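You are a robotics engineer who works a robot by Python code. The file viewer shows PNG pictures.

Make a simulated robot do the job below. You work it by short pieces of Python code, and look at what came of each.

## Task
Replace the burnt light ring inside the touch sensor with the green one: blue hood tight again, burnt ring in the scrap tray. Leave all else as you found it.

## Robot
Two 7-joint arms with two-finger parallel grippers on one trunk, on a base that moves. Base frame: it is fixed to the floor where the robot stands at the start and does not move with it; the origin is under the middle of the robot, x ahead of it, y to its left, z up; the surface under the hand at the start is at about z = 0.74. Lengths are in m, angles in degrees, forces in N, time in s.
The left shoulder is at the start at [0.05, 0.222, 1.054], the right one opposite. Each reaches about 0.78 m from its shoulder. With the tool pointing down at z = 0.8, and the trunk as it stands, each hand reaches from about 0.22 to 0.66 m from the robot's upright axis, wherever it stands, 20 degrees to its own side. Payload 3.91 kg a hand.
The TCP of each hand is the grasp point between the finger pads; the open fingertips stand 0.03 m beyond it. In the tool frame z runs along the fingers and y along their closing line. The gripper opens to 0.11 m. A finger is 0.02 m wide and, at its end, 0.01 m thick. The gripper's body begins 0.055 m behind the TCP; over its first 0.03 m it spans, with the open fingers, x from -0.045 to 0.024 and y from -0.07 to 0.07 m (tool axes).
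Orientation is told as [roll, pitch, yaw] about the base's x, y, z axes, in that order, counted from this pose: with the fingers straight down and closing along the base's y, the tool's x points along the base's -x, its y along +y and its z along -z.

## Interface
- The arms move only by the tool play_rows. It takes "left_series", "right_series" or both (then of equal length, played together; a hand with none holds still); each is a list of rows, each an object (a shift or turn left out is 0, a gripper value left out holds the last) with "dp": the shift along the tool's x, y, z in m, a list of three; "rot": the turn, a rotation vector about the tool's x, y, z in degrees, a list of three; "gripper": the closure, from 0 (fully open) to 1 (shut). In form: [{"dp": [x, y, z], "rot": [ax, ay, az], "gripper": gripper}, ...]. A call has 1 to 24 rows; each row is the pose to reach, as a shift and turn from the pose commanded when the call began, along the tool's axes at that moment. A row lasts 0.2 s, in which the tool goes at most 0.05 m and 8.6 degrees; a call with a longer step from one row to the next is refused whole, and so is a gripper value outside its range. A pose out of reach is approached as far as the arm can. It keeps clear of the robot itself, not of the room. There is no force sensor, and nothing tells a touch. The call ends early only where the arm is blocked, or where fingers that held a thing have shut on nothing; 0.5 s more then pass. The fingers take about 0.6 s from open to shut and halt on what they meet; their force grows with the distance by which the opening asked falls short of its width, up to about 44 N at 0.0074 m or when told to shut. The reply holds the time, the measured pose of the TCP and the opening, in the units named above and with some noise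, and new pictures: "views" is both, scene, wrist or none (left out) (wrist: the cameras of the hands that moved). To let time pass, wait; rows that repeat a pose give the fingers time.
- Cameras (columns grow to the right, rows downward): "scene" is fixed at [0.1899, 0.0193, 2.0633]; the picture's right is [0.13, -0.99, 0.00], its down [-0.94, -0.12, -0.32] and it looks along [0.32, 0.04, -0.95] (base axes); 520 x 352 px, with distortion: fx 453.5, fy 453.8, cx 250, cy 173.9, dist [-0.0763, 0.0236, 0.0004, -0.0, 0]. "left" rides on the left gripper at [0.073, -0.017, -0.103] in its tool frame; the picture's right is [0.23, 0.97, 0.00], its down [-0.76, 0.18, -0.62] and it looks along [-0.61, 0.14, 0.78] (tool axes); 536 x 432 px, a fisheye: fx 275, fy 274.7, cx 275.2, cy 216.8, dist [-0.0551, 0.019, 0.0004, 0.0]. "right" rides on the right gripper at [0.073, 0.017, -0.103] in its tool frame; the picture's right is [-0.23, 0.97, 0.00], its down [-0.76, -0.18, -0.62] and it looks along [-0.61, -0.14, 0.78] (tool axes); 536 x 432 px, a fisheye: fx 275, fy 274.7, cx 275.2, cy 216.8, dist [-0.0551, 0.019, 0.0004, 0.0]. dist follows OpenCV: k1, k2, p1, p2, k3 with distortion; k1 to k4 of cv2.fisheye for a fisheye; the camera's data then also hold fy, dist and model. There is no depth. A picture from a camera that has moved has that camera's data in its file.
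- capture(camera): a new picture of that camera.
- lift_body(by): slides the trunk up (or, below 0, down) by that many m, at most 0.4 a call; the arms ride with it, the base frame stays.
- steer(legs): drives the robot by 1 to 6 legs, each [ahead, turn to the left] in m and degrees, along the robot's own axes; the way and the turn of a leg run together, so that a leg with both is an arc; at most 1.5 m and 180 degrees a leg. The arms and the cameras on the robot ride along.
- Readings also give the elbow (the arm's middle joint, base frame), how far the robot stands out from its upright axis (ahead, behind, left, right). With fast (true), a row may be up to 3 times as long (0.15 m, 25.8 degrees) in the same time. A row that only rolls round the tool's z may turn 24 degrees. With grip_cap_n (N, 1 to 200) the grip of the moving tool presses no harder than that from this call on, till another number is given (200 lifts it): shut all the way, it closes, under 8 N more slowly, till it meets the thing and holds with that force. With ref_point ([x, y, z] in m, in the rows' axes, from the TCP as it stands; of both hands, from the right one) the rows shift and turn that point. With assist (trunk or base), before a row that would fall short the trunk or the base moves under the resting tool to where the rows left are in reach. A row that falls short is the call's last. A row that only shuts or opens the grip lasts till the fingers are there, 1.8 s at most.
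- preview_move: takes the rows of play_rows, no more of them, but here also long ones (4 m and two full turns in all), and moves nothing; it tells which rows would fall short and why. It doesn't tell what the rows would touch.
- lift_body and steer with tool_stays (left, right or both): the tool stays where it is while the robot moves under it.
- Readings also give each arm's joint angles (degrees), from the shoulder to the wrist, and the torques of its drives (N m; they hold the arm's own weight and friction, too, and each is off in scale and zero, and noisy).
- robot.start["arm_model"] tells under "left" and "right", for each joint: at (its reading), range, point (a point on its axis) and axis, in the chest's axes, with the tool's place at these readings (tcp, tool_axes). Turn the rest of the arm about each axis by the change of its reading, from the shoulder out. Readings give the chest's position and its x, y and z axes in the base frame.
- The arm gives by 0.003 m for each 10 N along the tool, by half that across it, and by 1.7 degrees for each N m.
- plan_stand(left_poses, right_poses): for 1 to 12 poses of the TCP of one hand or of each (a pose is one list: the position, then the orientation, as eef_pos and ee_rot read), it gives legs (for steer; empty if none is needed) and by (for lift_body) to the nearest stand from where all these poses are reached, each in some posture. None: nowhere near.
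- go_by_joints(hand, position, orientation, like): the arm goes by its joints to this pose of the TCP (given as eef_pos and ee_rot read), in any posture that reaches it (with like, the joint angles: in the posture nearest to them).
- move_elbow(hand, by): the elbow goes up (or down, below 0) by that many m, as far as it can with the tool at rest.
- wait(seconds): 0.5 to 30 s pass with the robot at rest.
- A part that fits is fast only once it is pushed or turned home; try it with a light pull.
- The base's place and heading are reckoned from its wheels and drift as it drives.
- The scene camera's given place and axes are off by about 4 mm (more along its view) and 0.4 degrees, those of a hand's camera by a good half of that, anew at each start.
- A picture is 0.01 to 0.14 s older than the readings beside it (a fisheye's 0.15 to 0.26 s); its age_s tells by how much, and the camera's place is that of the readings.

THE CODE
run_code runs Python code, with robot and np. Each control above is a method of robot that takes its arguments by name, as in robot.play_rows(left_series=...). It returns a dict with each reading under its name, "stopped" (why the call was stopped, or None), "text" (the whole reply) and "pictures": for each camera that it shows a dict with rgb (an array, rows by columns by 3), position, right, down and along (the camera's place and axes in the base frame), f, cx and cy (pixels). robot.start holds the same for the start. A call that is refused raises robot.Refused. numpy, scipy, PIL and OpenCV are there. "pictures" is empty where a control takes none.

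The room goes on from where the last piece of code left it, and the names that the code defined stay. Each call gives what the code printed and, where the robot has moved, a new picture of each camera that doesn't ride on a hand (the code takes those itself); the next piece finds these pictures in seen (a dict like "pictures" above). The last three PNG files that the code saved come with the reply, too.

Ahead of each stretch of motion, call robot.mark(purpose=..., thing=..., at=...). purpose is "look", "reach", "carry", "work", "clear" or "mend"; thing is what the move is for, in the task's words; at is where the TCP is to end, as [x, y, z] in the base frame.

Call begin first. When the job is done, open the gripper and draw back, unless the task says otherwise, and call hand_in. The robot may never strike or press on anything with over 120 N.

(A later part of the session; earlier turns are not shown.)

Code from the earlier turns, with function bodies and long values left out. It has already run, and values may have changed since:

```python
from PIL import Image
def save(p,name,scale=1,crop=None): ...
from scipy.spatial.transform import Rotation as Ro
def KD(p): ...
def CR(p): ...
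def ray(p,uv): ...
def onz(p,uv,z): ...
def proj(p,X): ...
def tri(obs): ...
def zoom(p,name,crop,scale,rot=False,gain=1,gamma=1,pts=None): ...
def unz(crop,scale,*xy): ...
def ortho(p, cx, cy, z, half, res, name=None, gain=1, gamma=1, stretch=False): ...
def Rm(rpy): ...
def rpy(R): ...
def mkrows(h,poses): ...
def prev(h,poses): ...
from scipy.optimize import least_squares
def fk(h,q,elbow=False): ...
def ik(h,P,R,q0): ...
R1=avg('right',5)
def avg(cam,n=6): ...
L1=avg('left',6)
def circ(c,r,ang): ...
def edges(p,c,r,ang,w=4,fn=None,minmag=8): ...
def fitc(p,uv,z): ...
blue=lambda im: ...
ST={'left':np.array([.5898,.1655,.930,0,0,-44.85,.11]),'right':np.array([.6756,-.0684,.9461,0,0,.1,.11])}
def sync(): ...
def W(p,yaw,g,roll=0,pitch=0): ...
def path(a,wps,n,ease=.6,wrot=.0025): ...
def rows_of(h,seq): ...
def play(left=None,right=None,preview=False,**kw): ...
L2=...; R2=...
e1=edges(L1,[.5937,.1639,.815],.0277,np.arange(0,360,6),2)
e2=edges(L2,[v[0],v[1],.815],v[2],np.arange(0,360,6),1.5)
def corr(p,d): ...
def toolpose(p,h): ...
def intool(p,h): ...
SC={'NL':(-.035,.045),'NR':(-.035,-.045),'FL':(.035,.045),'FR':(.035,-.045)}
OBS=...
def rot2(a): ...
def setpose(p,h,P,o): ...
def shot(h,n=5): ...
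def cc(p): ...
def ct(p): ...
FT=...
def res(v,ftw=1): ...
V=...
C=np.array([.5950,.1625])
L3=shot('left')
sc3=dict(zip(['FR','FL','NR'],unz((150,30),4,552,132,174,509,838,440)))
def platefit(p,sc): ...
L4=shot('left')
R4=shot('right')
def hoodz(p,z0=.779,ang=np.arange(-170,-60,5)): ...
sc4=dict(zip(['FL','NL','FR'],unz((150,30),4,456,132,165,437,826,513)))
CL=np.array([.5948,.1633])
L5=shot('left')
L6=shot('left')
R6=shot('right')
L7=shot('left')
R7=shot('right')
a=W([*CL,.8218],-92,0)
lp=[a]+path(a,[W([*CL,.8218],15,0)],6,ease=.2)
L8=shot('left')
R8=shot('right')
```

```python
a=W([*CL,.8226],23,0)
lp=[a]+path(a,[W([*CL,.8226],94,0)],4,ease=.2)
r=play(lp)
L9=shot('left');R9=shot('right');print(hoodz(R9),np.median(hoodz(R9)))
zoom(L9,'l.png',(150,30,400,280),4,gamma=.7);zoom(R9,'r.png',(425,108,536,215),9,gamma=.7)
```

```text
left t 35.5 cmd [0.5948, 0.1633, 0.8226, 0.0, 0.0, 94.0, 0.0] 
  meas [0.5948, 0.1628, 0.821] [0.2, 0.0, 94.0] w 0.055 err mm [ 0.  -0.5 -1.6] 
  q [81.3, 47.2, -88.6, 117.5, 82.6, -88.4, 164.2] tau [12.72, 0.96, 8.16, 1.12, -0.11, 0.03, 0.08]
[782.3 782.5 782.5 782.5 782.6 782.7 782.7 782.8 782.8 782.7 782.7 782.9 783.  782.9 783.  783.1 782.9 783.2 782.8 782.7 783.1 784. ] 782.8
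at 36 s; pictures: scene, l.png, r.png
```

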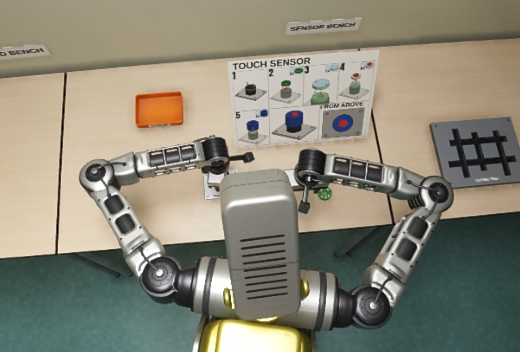

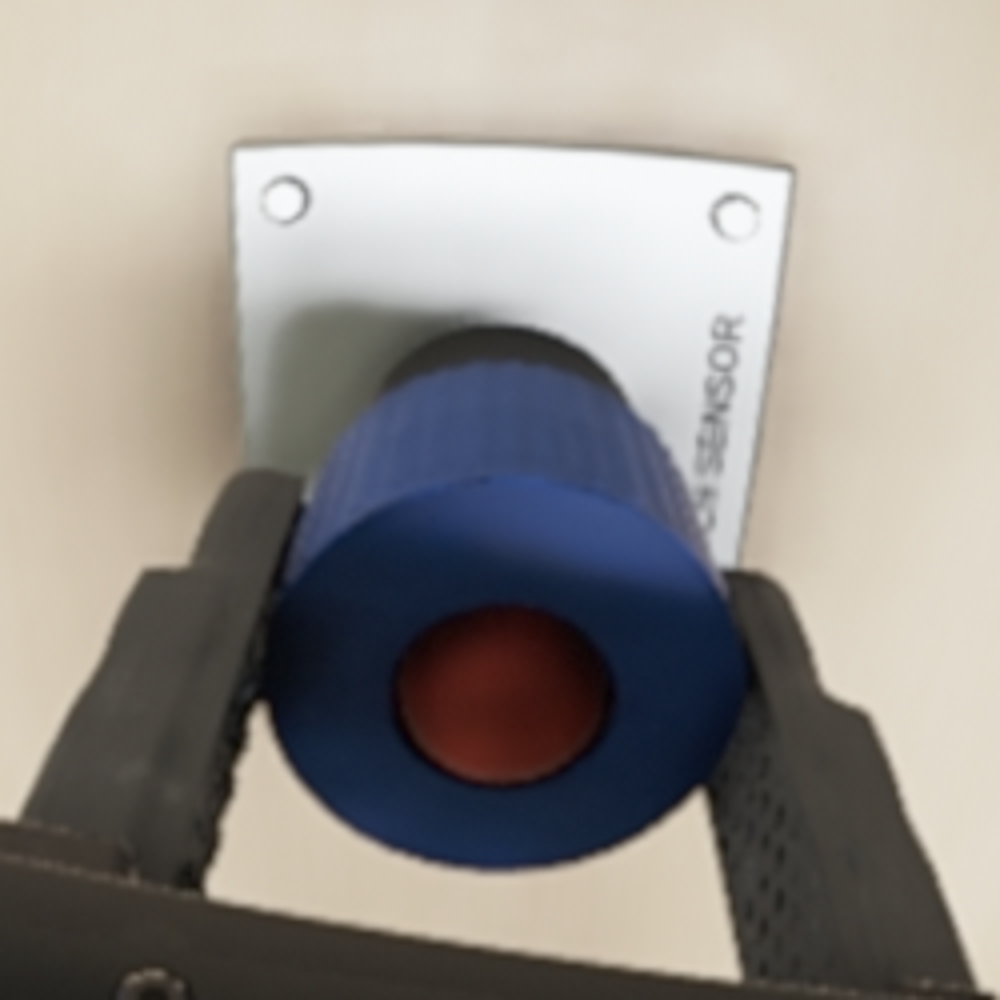

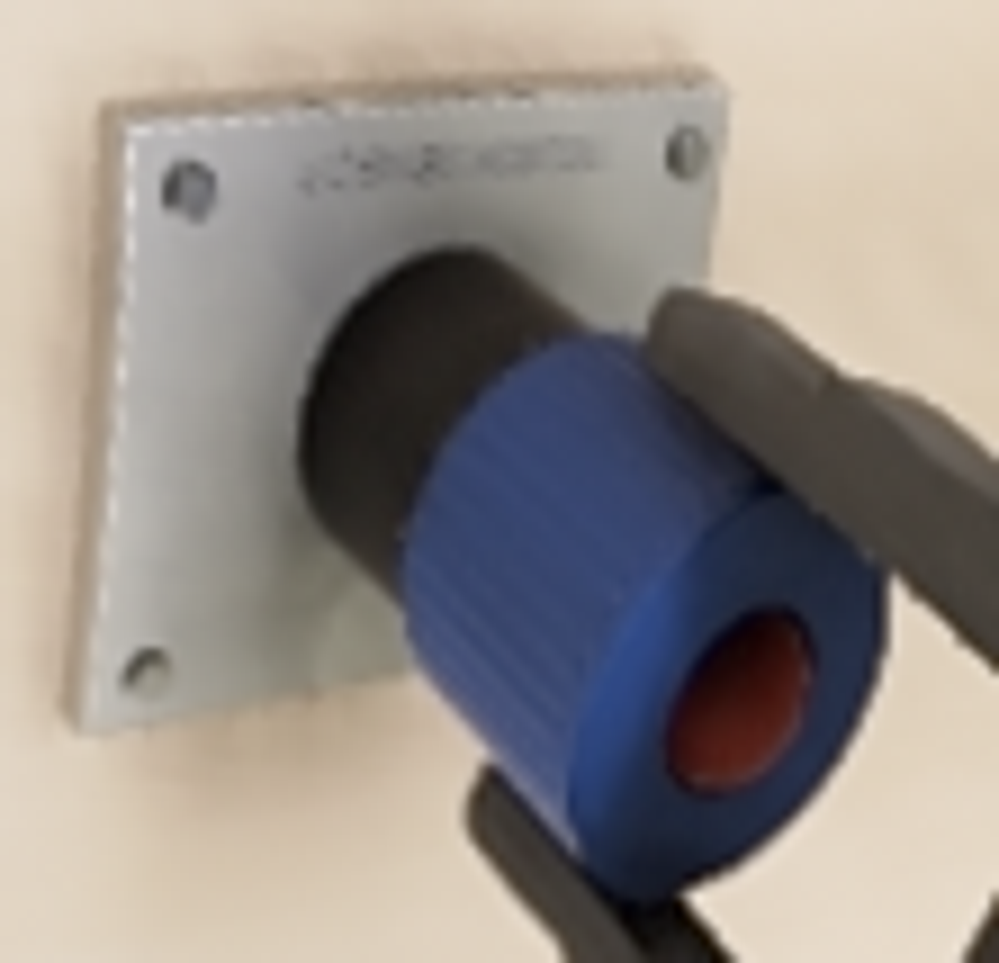

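```python
z=.8197
a=W([*CL,z],94,.07)
lp=[W([*CL,z],94,0),a]+path(a,[W([*CL,z],-225,.07)],15,ease=.25)+[W([*CL,z],-225,0)]
r=play(lp)
for y1 in(-115,-10,94):
    y0=ST['left'][5];zz=z+.0024+(y1+225)/180*.001
    a=W([*CL,zz],y0+8,0)
    r=play([a]+path(a,[W([*CL,zz],y1,0)],5,ease=.2))
    Rn=shot('right');hz=np.median(hoodz(Rn,.785));tot=636+y1+225;print(tot,hz,'expected',779.35+tot/180)
    if hz>779.35+tot/180+1 or r['stopped'] or r['left_joint torques'][2]<6.9:break
L10=shot('left');print(hoodz(Rn,.785))
zoom(L10,'l.png',(150,30,400,280),4,gamma=.7);zoom(Rn,'r.png',(425,108,536,215),9,gamma=.7)
```

```text
left t 40.4 cmd [0.5948, 0.1633, 0.8197, 0.0, 0.0, -225.0, 0.0] 
  meas [0.5951, 0.1623, 0.8201] [0.3, 0.1, 135.0] w 0.0551 err mm [ 0.3 -1.   0.4] 
  q [88.0, 47.0, -96.8, 117.4, 85.2, -83.2, -154.5] tau [10.95, 0.28, 6.15, 1.15, 0.1, 0.03, 0.07]
left t 42.0 cmd [0.5948, 0.1633, 0.8227, 0.0, 0.0, -115.0, 0.0] 
  meas [0.595, 0.1631, 0.8207] [0.3, 0.0, -115.0] w 0.0551 err mm [ 0.2 -0.2 -2. ] 
  q [86.6, 47.3, -94.9, 117.9, 84.2, -84.4, -44.1] tau [11.65, -0.92, 7.72, 1.53, 0.75, 0.26, 0.17]
746 783.2 expected 783.4944444444444
left t 43.6 cmd [0.5948, 0.1633, 0.8233, 0.0, 0.0, -10.0, 0.0] 
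  meas [0.5944, 0.1633, 0.8207] [0.3, 0.0, -10.0] w 0.0551 err mm [-0.4  0.  -2.6] 
  q [84.9, 47.2, -92.5, 117.9, 83.8, -86.3, 61.0] tau [13.39, 0.34, 9.36, 1.05, 0.27, 0.54, 0.06]
851 783.9 expected 784.0777777777778
left t 45.3 cmd [0.5948, 0.1633, 0.8239, 0.0, 0.0, 94.0, 0.0] 
  meas [0.5945, 0.1627, 0.8206] [0.2, 0.1, 94.0] w 0.0551 err mm [-0.3 -0.6 -3.3] 
  q [82.7, 47.1, -90.2, 117.5, 83.3, -87.5, 164.4] tau [13.72, 1.0, 9.08, 1.43, -0.28, 0.22, 0.22]
955 784.55 expected 784.6555555555556
[783.2 783.9 783.8 784.  784.2 784.3 784.5 784.5 784.6 784.6 784.6 784.6 784.5 784.7 784.6 784.6 784.6 784.4 784.4 784.6 784.7 785.1]
at 45 s; pictures: scene, l.png, r.png
```

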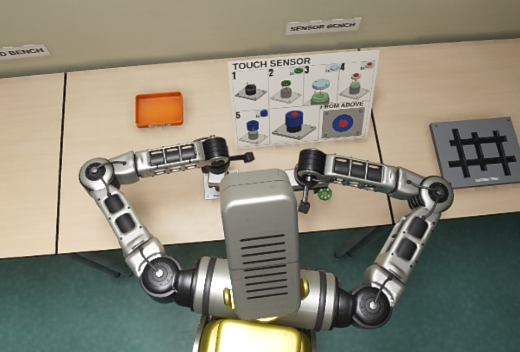

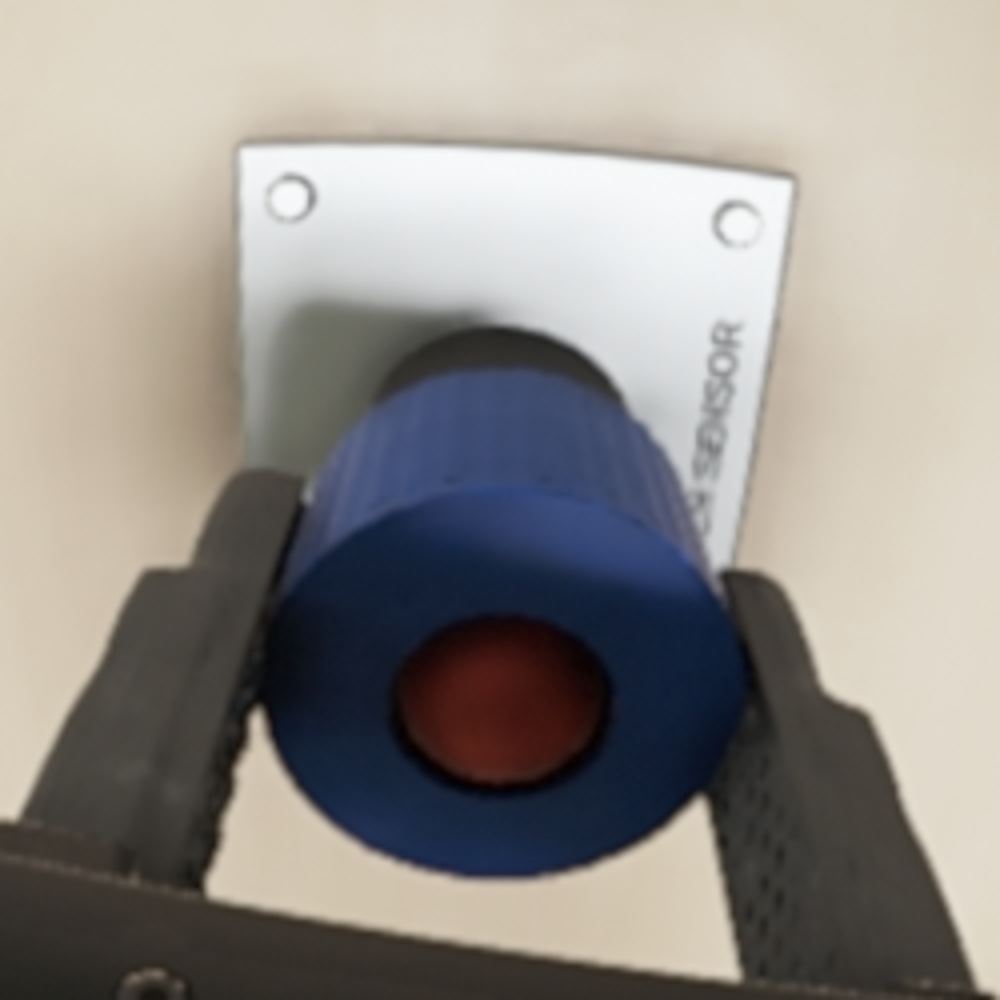

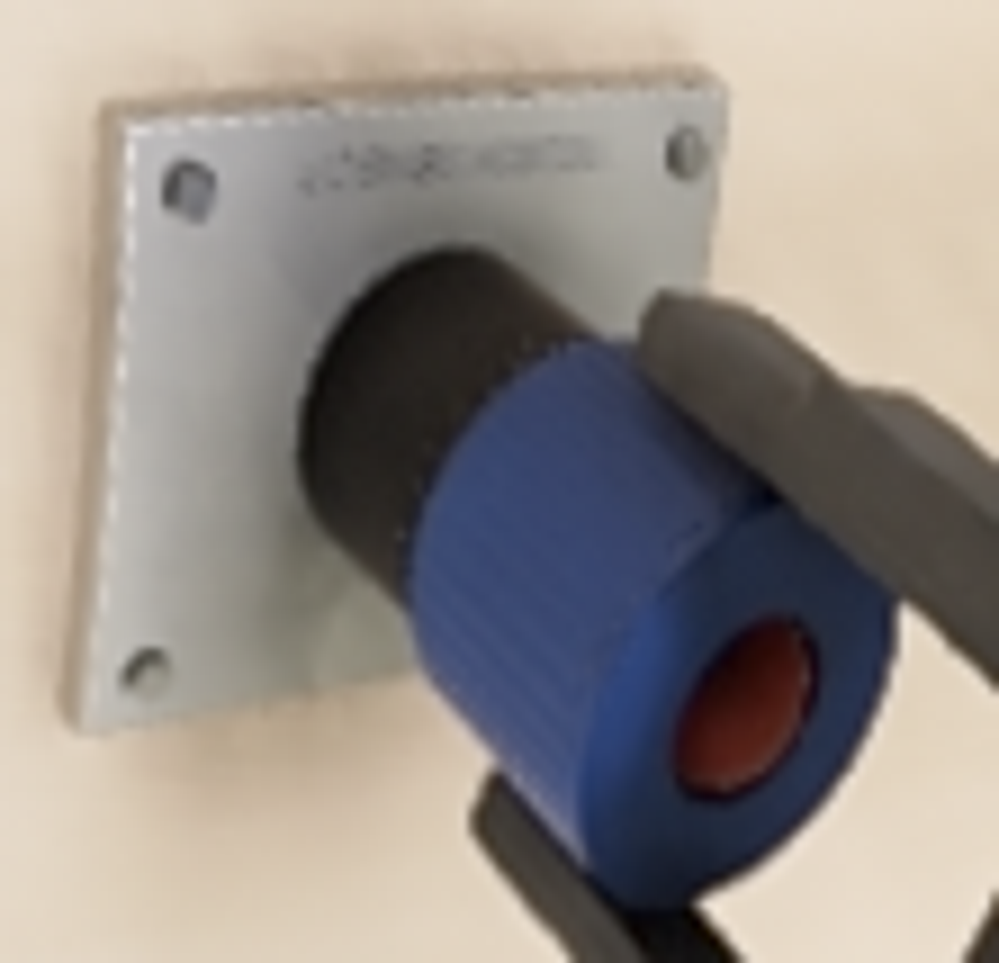

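```python
z=.8213
a=W([*CL,z],94,.07)
lp=[W([*CL,z],94,0),a]+path(a,[W([*CL,z],-225,.07)],15,ease=.25)+[W([*CL,z],-225,0)]
r=play(lp)
for y1,n in((-75,7),(10,4),(94,4)):
    y0=ST['left'][5];zz=z+.002+(y1+225)/180*.001
    a=W([*CL,zz],y0+8,0)
    r=play([a]+path(a,[W([*CL,zz],y1,0)],n,ease=.2))
    Rn=shot('right');hz=np.median(hoodz(Rn,.786));tot=955+y1+225;print(tot,hz,'expected',779.3+tot/180)
    if hz>779.3+tot/180+1 or r['stopped'] or r['left_joint torques'][2]<6.9:break
L10=shot('left');print(hoodz(Rn,.786))
zoom(L10,'l.png',(150,30,400,280),4,gamma=.7);zoom(Rn,'r.png',(425,108,536,215),9,gamma=.7)
```

```text
left t 50.1 cmd [0.5948, 0.1633, 0.8213, 0.0, 0.0, -225.0, 0.0] 
  meas [0.5946, 0.1631, 0.8201] [0.3, 0.0, 135.0] w 0.0549 err mm [-0.2 -0.2 -1.2] 
  q [89.3, 46.9, -98.1, 117.5, 85.8, -82.5, -154.4] tau [10.65, -0.53, 6.12, 1.33, 0.24, 0.56, 0.04]
left t 52.7 cmd [0.5948, 0.1633, 0.8241, 0.0, 0.0, -75.0, 0.0] 
  meas [0.5949, 0.1624, 0.8242] [-0.1, -0.2, -74.9] w 0.0549 err mm [ 0.1 -0.9  0.1] 
  q [86.1, 47.4, -93.6, 117.9, 84.8, -85.4, -4.1] tau [10.56, 0.69, 5.83, 1.34, 0.0, -0.06, 0.13]
1105 787.55 expected 785.4388888888889
[781.7 783.2 785.4 786.7 787.4 787.6 787.8 787.7 787.6 787.7 787.6 787.5 787.4 787.7 787.5 787.7 787.5 787.7 787.5 787.6 787.6 787.5]
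at 53 s; pictures: scene, l.png, r.png
```

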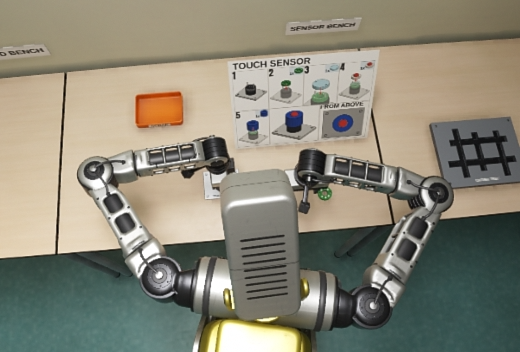

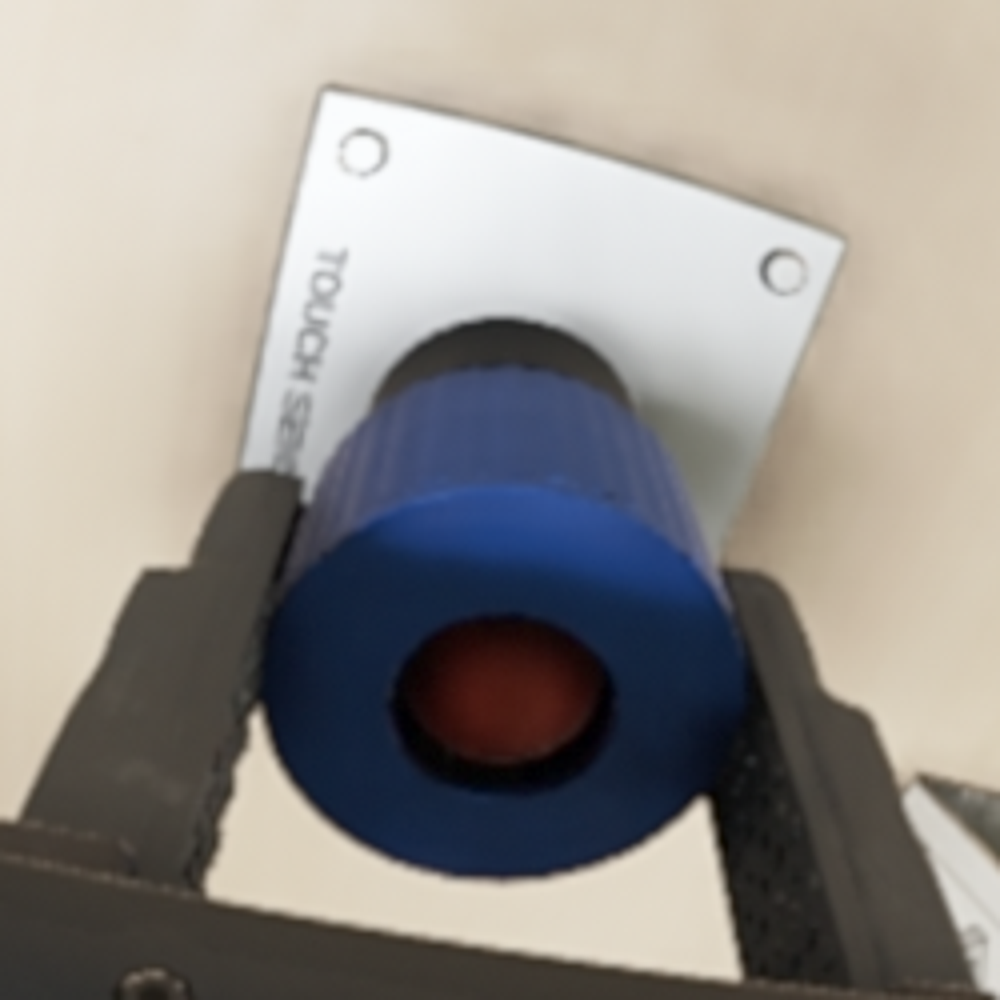

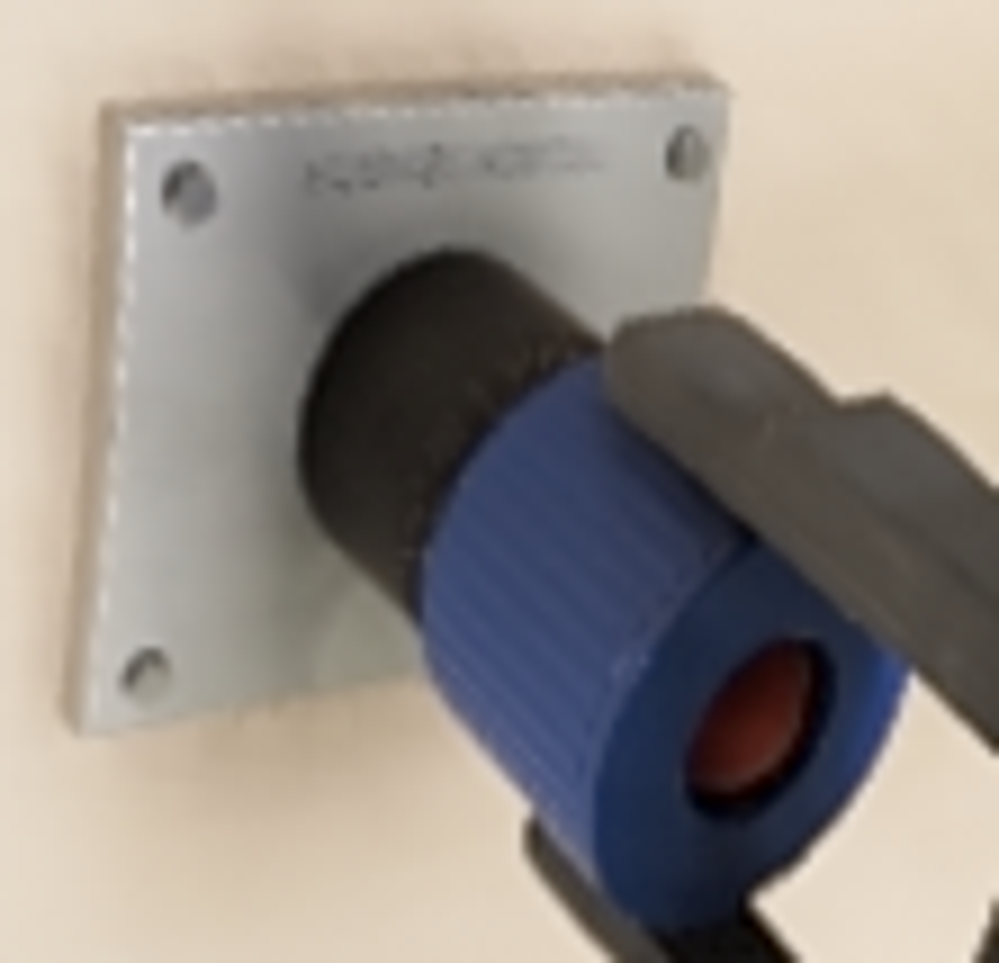

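```python
robot.mark(purpose='carry',thing='blue hood',at=[.575,.37,.78])
r=play(path(ST['left'],[W([*CL,.878],-75,0)],7,ease=.8))
L11=shot('left');R11=shot('right',8)
zoom(L11,'l.png',(150,30,400,280),4,gamma=.7);zoom(R11,'r.png',(425,108,536,215),9,gamma=.7)
rr=unz((150,125),5,302,125,157,165)
print(tri([(cc(R1),unz((160,38),16,602,280)),(cc(R2),rr[0])]),tri([(cc(R1),unz((160,38),16,205,530)),(cc(R2),rr[1])]))
pts=[]
for zz in(.7435,.7495):
    for t in np.linspace(-1,1,25):
        pts+=[np.r_[C+rot2(12.86)@[-.0425,.0525*t],zz],np.r_[C+rot2(12.86)@[.0425*t,-.0525],zz]]
zoom(R11,'r2.png',(425,108,536,215),9,gamma=.7,pts=proj(cc(R2),np.array(pts)))
```

```text
left t 54.6 cmd [0.5948, 0.1633, 0.878, 0.0, 0.0, -75.0, 0.0] 
  meas [0.5941, 0.1616, 0.8775] [-0.1, -0.2, -74.7] w 0.0549 err mm [-0.7 -1.7 -0.5] 
  q [92.7, 47.5, -90.3, 118.6, 92.5, -90.4, -3.9] tau [11.01, -0.13, 6.03, 0.35, 0.09, -0.05, 0.12]
(array([ 0.60420179, -0.13496455,  0.75266866]), [array([ 0.2, -0.1]), array([-0.2,  0. ])]) (array([ 0.61132272, -0.16722189,  0.7525583 ]), [array([ 0.3, -0.1]), array([-0.3,  0.1])])
at 55 s; pictures: scene, l.png, r.png, r2.png
```

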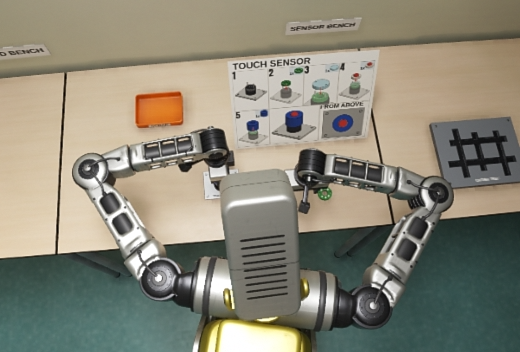

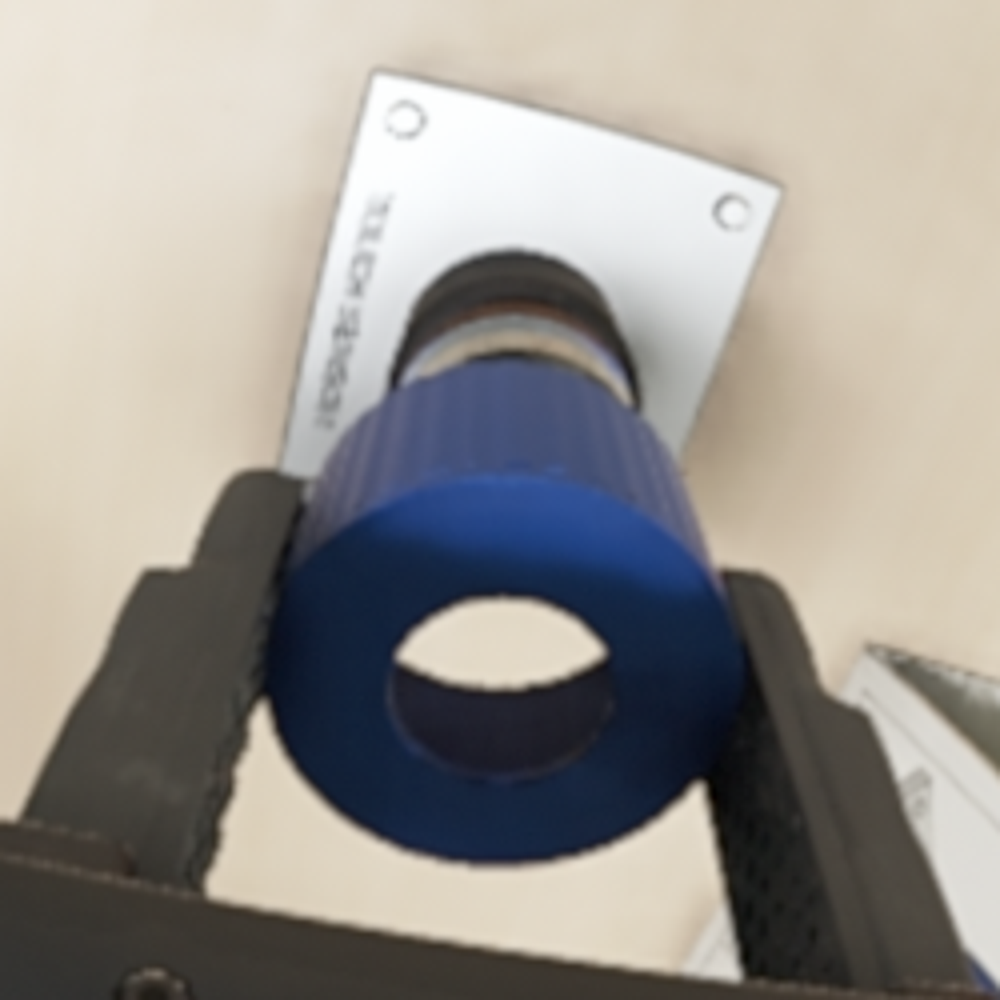

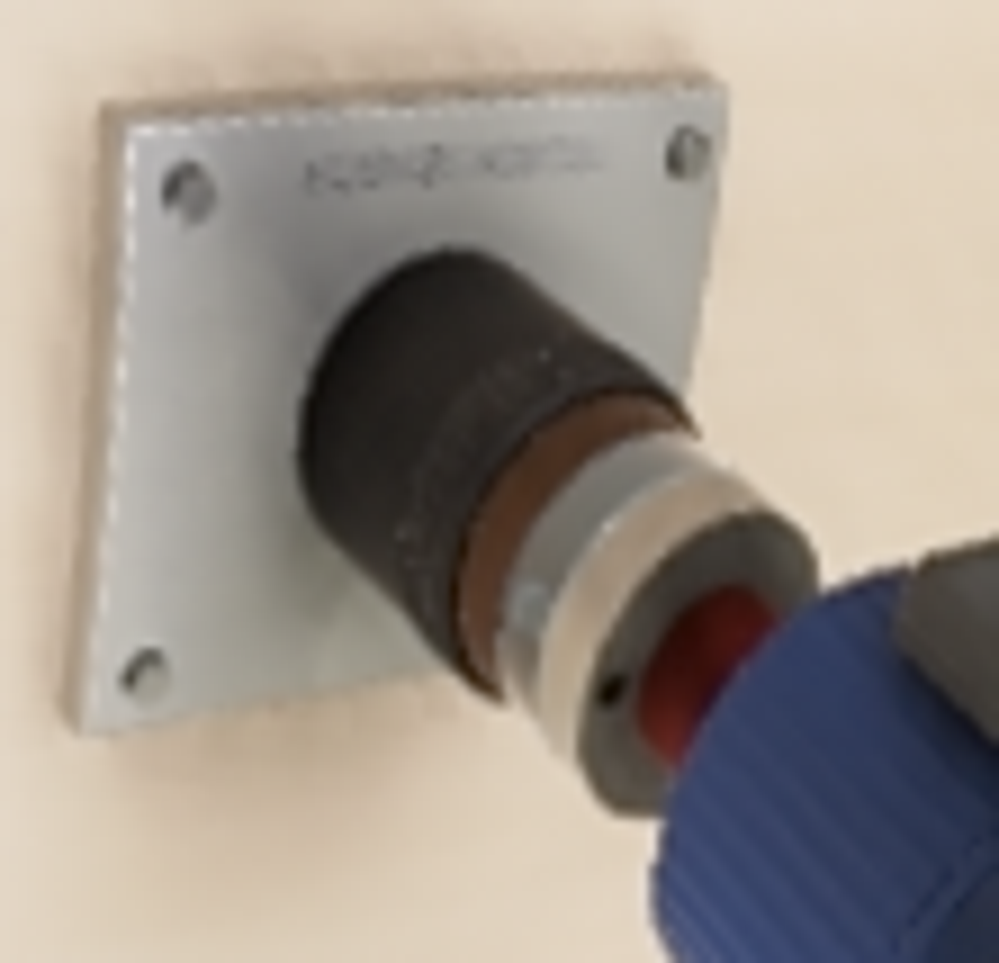

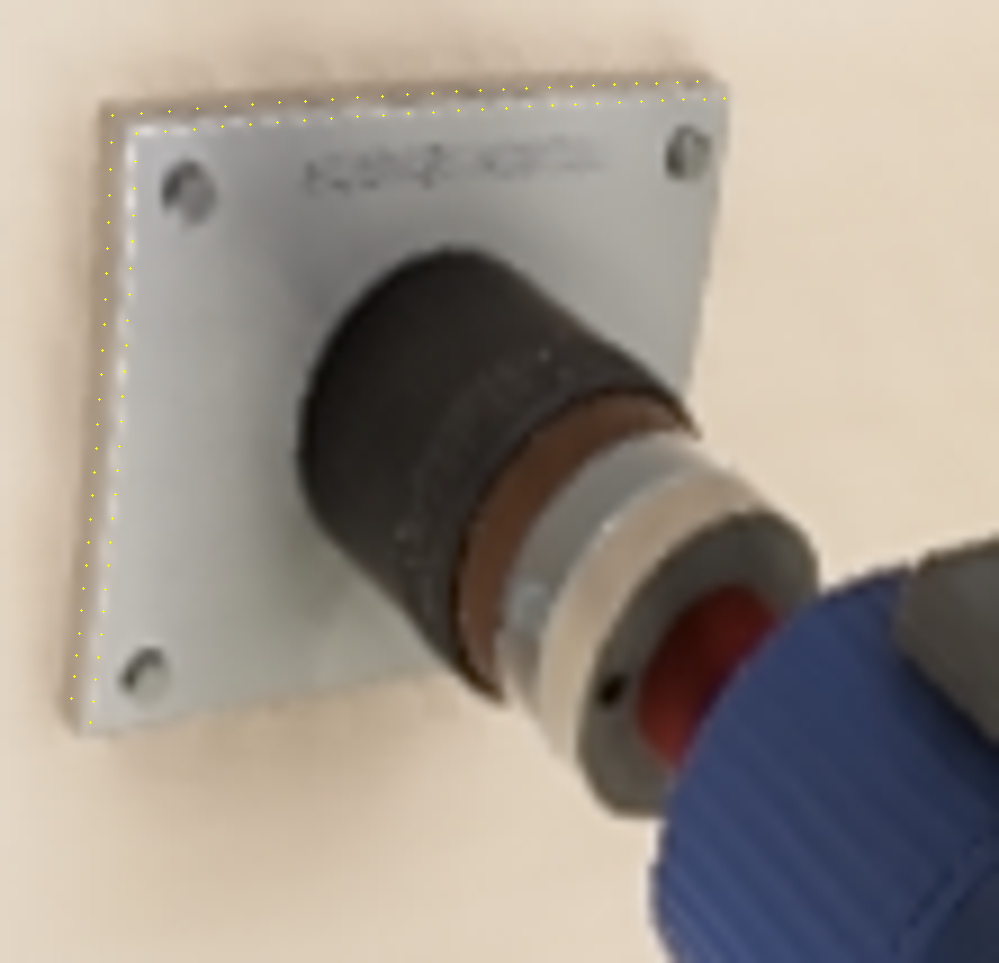

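```python
def cyl(c,Rr_,r,h,ang):
    a=np.radians(np.asarray(ang,float));return np.asarray(c)+np.c_[r*np.cos(a),r*np.sin(a),np.full(len(a),h)]@Rr_.T
A=np.arange(0,360,4)
ims=[]
for p,c in((L10,[.0005,-.0003,-.003]),(L11,[.0005,-.0003,0.0])):
    q=ct(p);pts=np.vstack([proj(q,cyl(c,np.eye(3),r_,h_,A)) for r_,h_ in((.0275,0),(.0275,.038),(.0125,0))])
    zoom(p,'t.png',(205,105,350,260),5.5,gamma=.6,pts=pts);ims.append(np.array(Image.open('t.png')))
Image.fromarray(np.hstack(ims)).save('t.png')
pts=np.vstack([proj(cc(R2),circ([*C,z],r_,np.arange(-200,-30,5))) for z,r_ in[(.7905,.0215),(.7985,.0215),(.8065,.0215),(.8145,.0215)]])
zoom(R11,'r.png',(465,135,525,210),14,gamma=.7,pts=pts)
```

```text
at 55 s; pictures: t.png, r.png
```

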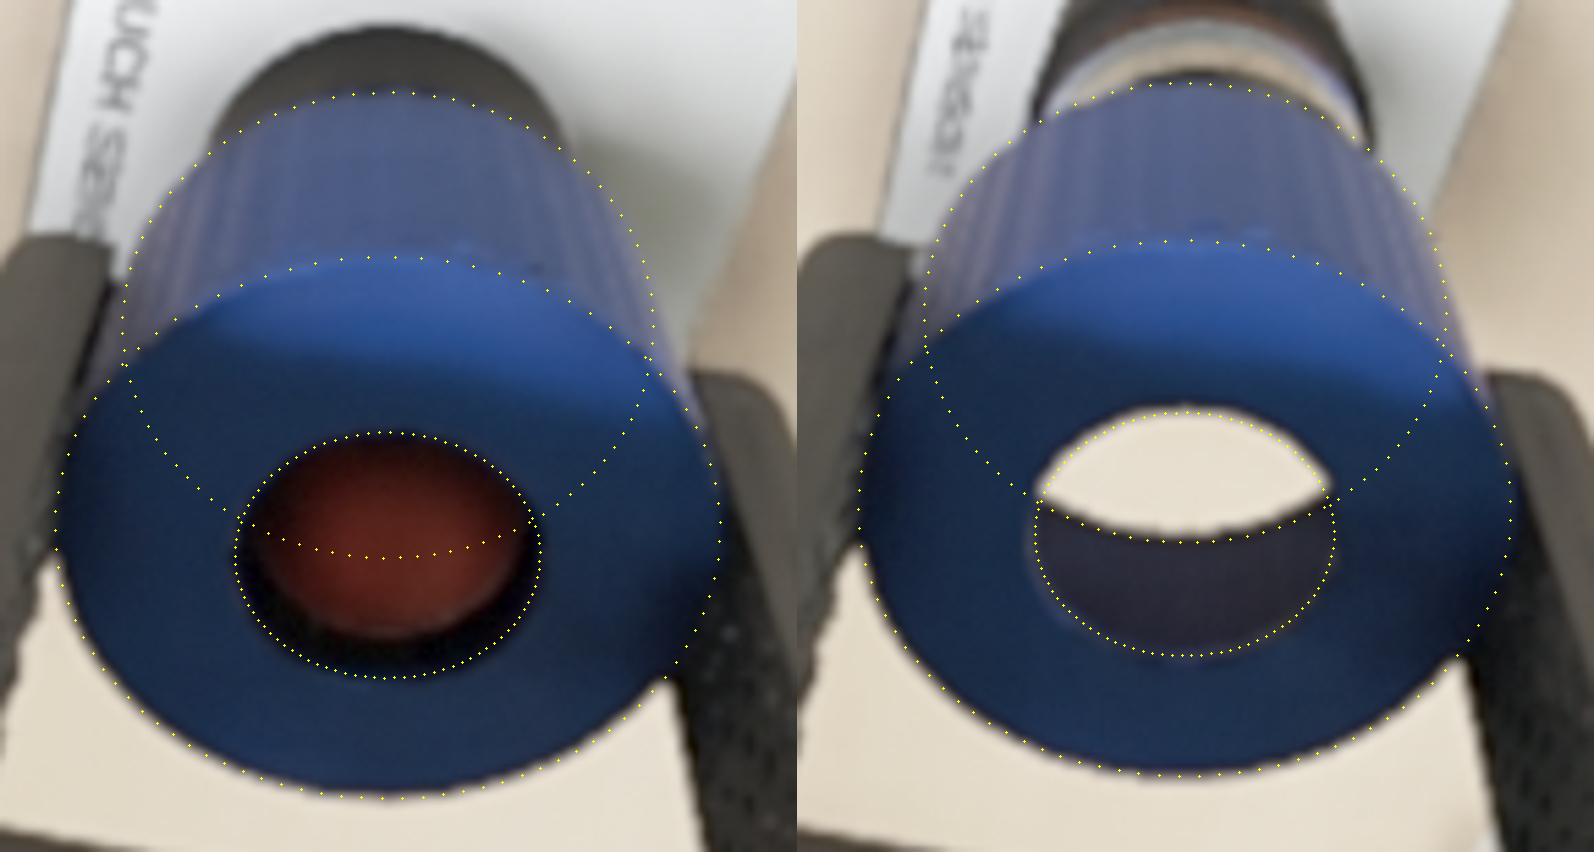

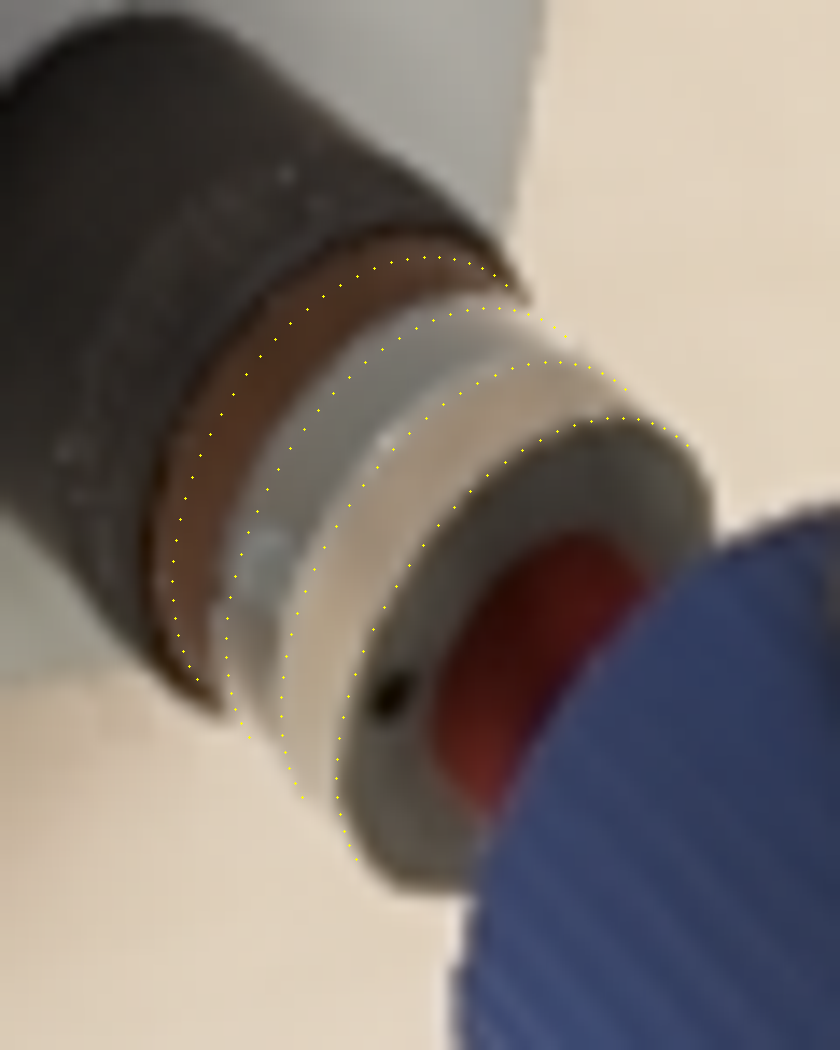

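```python
hx=onz(cc(R2),unz((465,135),14,390,695),.8142);print(hx,np.linalg.norm(hx[:2]-C),np.degrees(np.arctan2(*(hx[:2]-C)[::-1]))+90)
H=np.array([.575,.39])
lp=path(ST['left'],[W([.588,.25,.876],-53,0),W([.577,.37,.84],-22,0),W([*H,.797],-15,0)],12,ease=.7,wrot=.001)
lp+=path(lp[-1],[W([*H,.7808],-15,0)],4,ease=.5)
rp=[ST['right']]*6+path(ST['right'],[W([.592,.13,.888],12.8,.062),W([*C,.866],12.8,.06)],10,ease=.9)
r=play(lp,rp)
L12=shot('left');R12=shot('right',8)
zoom(L12,'l.png',(0,0,536,300),2.5,gamma=.7);zoom(R12,'r.png',(170,30,380,220),5.5,gamma=.7)
def tipsW(P,R,w,z=.0269):
    return np.array([P+R@[x,sy*(w/2+.0012+t),z] for sy in(-1,1) for t in(0,.007) for x in np.linspace(-.0096,.0096,9)])
ims=[]
for pl,pr in((L4,R4),(L6,R6)):
    zoom(pr,'t.png',(455,125,536,215),9,gamma=.7,pts=proj(cc(R2),tipsW(pl['tp'],pl['tR'],.0547)));ims.append(np.array(Image.open('t.png')))
Image.fromarray(np.hstack(ims)).save('t.png')
```

```text
[0.59853829 0.14640859 0.8142    ] 0.016475826091136354 12.401249292604703
left t 58.4 cmd [0.575, 0.39, 0.7808, 0.0, 0.0, -15.0, 0.0] 
  meas [0.5745, 0.3867, 0.7806] [0.0, -0.1, -15.0] w 0.0549 err mm [-0.5 -3.3 -0.2] 
  q [78.5, 82.2, -93.8, 112.0, 82.7, -76.4, 15.6] tau [6.26, 2.19, 5.04, 1.52, 0.28, -0.19, 0.14]
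right t 58.4 cmd [0.595, 0.1625, 0.866, 0.0, 0.0, 12.8, 0.06] 
  meas [0.5958, 0.163, 0.8661] [0.2, 0.1, 12.7] w 0.0609 err mm [0.8 0.5 0.1] 
  q [88.8, -15.8, -88.3, 68.4, -91.7, 91.3, -108.4] tau [9.51, 0.21, 5.47, -0.74, -0.01, 0.01, 0.14]
at 58 s; pictures: scene, l.png, r.png, t.png
```

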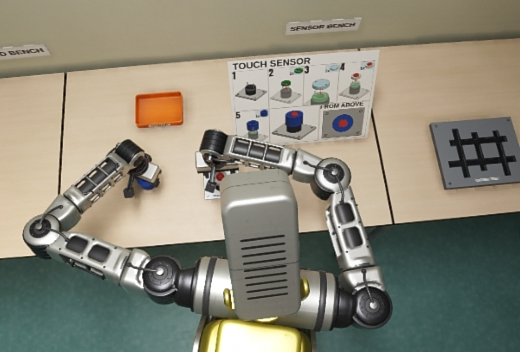

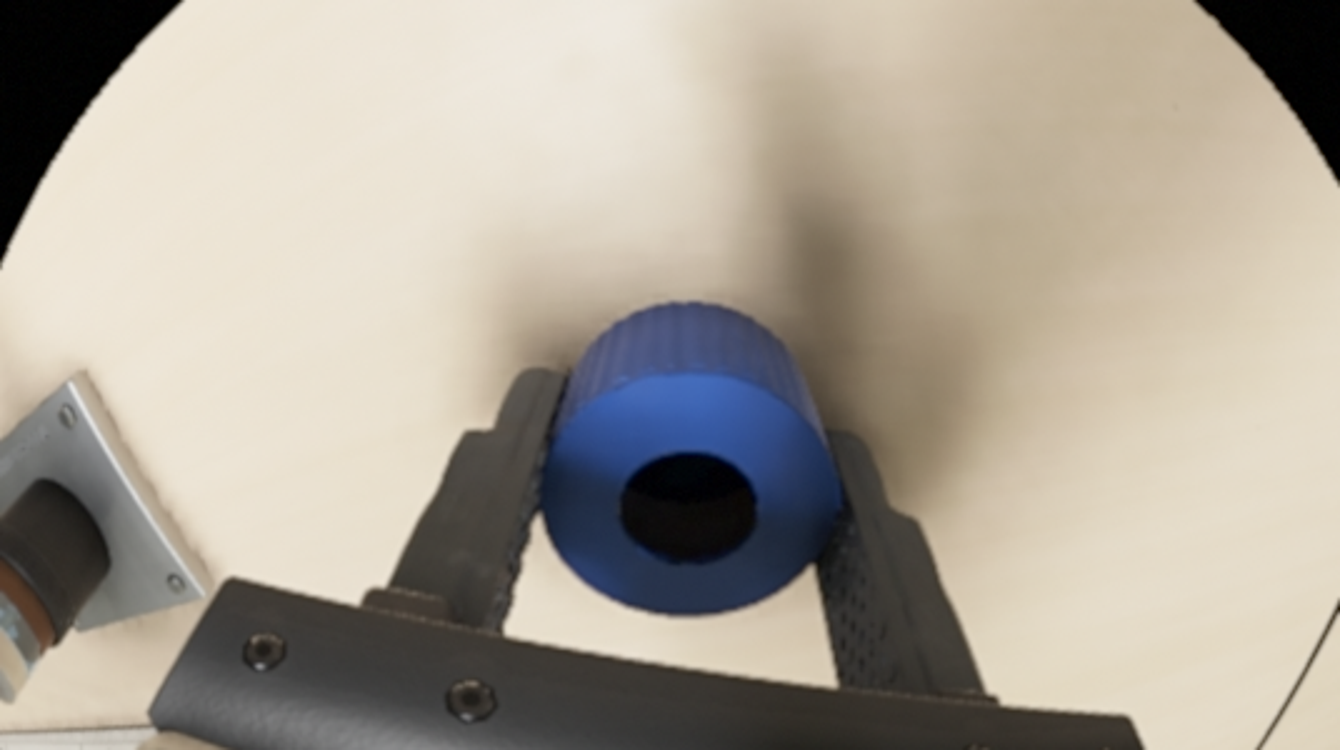

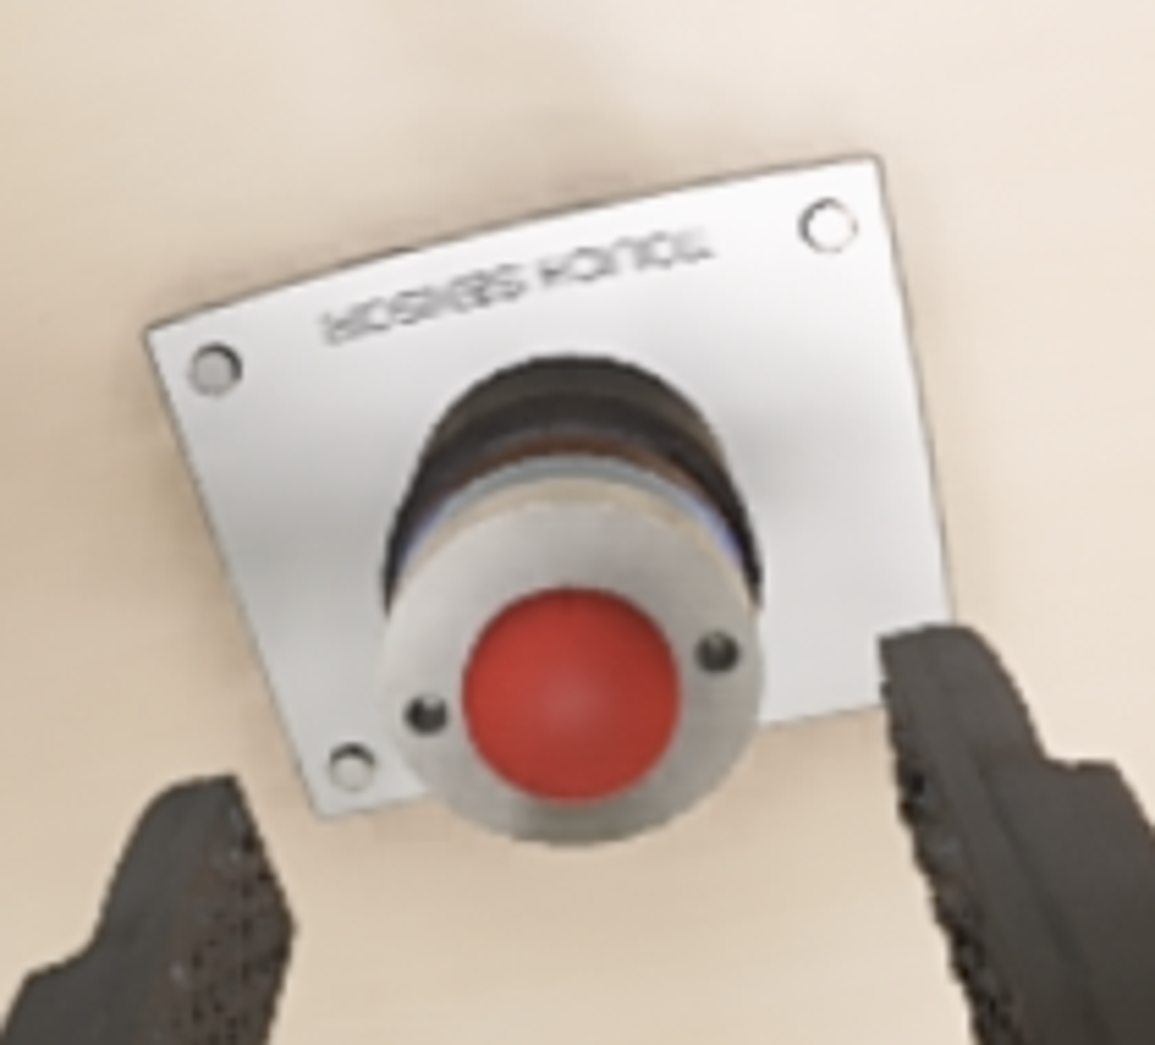

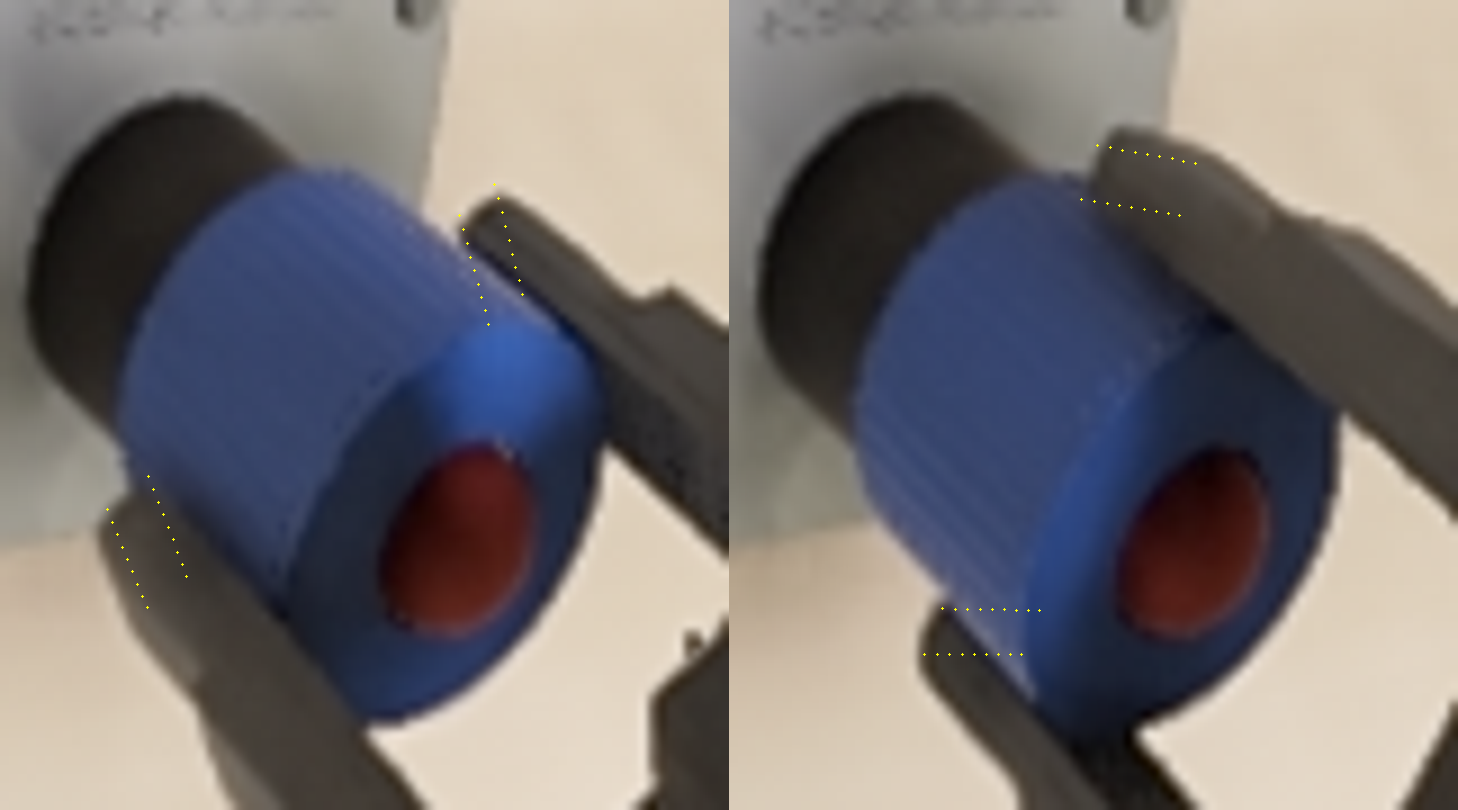

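```python
sc12=dict(zip(['NR','NL','FR'],unz((170,30),5.5,214,370,828,225,351,767)))
h12=unz((170,30),5.5,426,714,717,654)
ft12=unz((170,30),5.5,235,773,298,926,877,637)
print(platefit(R12,sc12));hh=onz(cc(R12),h12,.8142);print(hh,hh.mean(0),np.linalg.norm(hh[0]-hh[1]),np.degrees(np.arctan2(*(hh[1]-hh[0])[1::-1]))-90)
FT.append(('right',R12,.0609,list(zip([1,-1,1],[-1,-1,1],ft12))))
OB=[dict(p=L1,sc=OBS[0][2],e=e1),dict(p=L2,sc=OBS[1][2],e=e2),dict(p=L3,sc=sc3),dict(p=L4,sc=sc4),
 dict(p=L5,sc=dict(zip(['NR','NL','FL'],unz((150,30),4,176,361,718,201,796,575)))),
 dict(p=L6,sc=dict(zip(['FR','NR'],unz((150,30),4,275,208,733,212)))),
 dict(p=L11,sc=dict(zip(['NL','FL'],unz((150,30),4,405,120,732,212)))),
 dict(p=L12,sc=dict(zip(['NL','FL'],unz((0,0),2.5,67,415,175,584)))),
 dict(p=R2,sc=OBS[2][2],hole={-1:unz((465,135),14,390,695)}),dict(p=R1,sc=OBS[3][2]),dict(p=R12,sc=sc12,hole={-1:h12[0],1:h12[1]})]
def jig(q,p,d):
    q=dict(q);Rj=Ro.from_rotvec(d[3:6],degrees=True).as_matrix()
    q['position']=p['tp']+Rj@(q['position']-p['tp'])+np.array(d[:3])/1000;q['right'],q['down'],q['along']=(Rj@CR(q)).T;return q
def res2(v):
    out=[];D={'left':v[6:12],'right':v[12:18]}
    for i,o in enumerate(OB):
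        p=o['p'];d=v[25+6*i:31+6*i];q=jig(corr(p,D[p['h']]),p,d)
        for k,uv in o['sc'].items(): out+=list((proj(q,np.r_[v[:2]/1000+rot2(v[2])@(np.sign(SC[k])*v[23:25]/1000),v[3]/1000])-uv)/.25)
        for k,uv in o.get('hole',{}).items(): out+=list((proj(q,np.r_[v[:2]+rot2(v[2])@[0,k*v[22]],v[21]]/1000)-uv)/.3)
        if 'e' in o: out+=list((np.linalg.norm(onz(q,o['e'],v[4]/1000)[:,:2]*1000-v[:2],axis=1)-v[5])/.8)
        out+=list(d/np.array([.55,.55,.55,.1,.1,.15]))
    for h,p,w,l in FT:
        q=corr(intool(p,h),D[h])
        for sx,sy,uv in l: out+=list((proj(q,np.array([sx*v[18],sy*(w*500+v[19]),v[20]])/1000)-uv)/.4)
    out+=list(v[6:18]/np.tile([2.2,2.2,2.5,.23,.23,.23],2))+[(v[20]-30)/3,(v[18]-10)/1,v[19]/2];return np.array(out)
s=least_squares(res2,np.r_[V[:21],814.2,16.5,35,45,np.zeros(6*len(OB))]);V2=s.x
cov=np.linalg.inv(s.jac.T@s.jac)
print(V2[:25].round(2),s.cost);print(np.sqrt(np.diag(cov))[:25].round(2));print(V2[25:].reshape(-1,6).round(2))
g=np.zeros(len(V2));g[20]=1;g[21]=1;g[-4]=-1;print('sd tip-vs-button',np.sqrt(g@cov@g))
```

```text
(array([596.12, 162.79, 752.86,  12.86]), array([-0.15, -0.11, -0.01,  0.11,  0.16, -0.01]))
[[0.60006055 0.14663174 0.8142    ]
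 [0.59283413 0.17917298 0.8142    ]] [0.59644734 0.16290236 0.8142    ] 0.03333396535699885 12.520481338224798
[594.75 162.72  13.21 752.01 817.9   27.6   -0.16   0.74   1.12  -0.01   0.     0.08   0.88   0.94   3.69  -0.23   0.13   0.04   9.52   1.02  26.84
 814.94  16.46  34.81  44.82] 102.9065765539652
[0.2  0.2  0.1  1.53 1.55 0.12 0.31 0.98 1.19 0.14 0.1  0.07 0.31 0.96 1.2  0.13 0.11 0.07 0.07 0.16 1.49 1.54 0.14 0.08 0.11]
[[-0.26 -0.15  0.01 -0.02  0.01  0.27]
 [-0.21  0.53  0.11  0.05  0.01  0.22]
 [ 0.46 -0.42  0.47  0.04 -0.03  0.49]
 [ 0.65 -0.58  0.42 -0.04 -0.04  0.09]
 [ 0.56  0.74  0.    0.12 -0.02 -0.98]
 [-0.92 -0.25 -0.67 -0.    0.08 -0.58]
 [-0.76 -0.25  0.01 -0.02  0.06  0.14]
 [ 0.74  0.46  0.14 -0.02  0.04  0.28]
 [ 0.43  0.22  0.34  0.03 -0.08  0.02]
 [ 0.23 -0.08 -0.02 -0.01 -0.03 -0.05]
 [-0.92 -0.22 -0.81 -0.02  0.07  0.16]]
sd tip-vs-button 0.5734360967028446
at 58 s; pictures: none, as the robot has not moved
```

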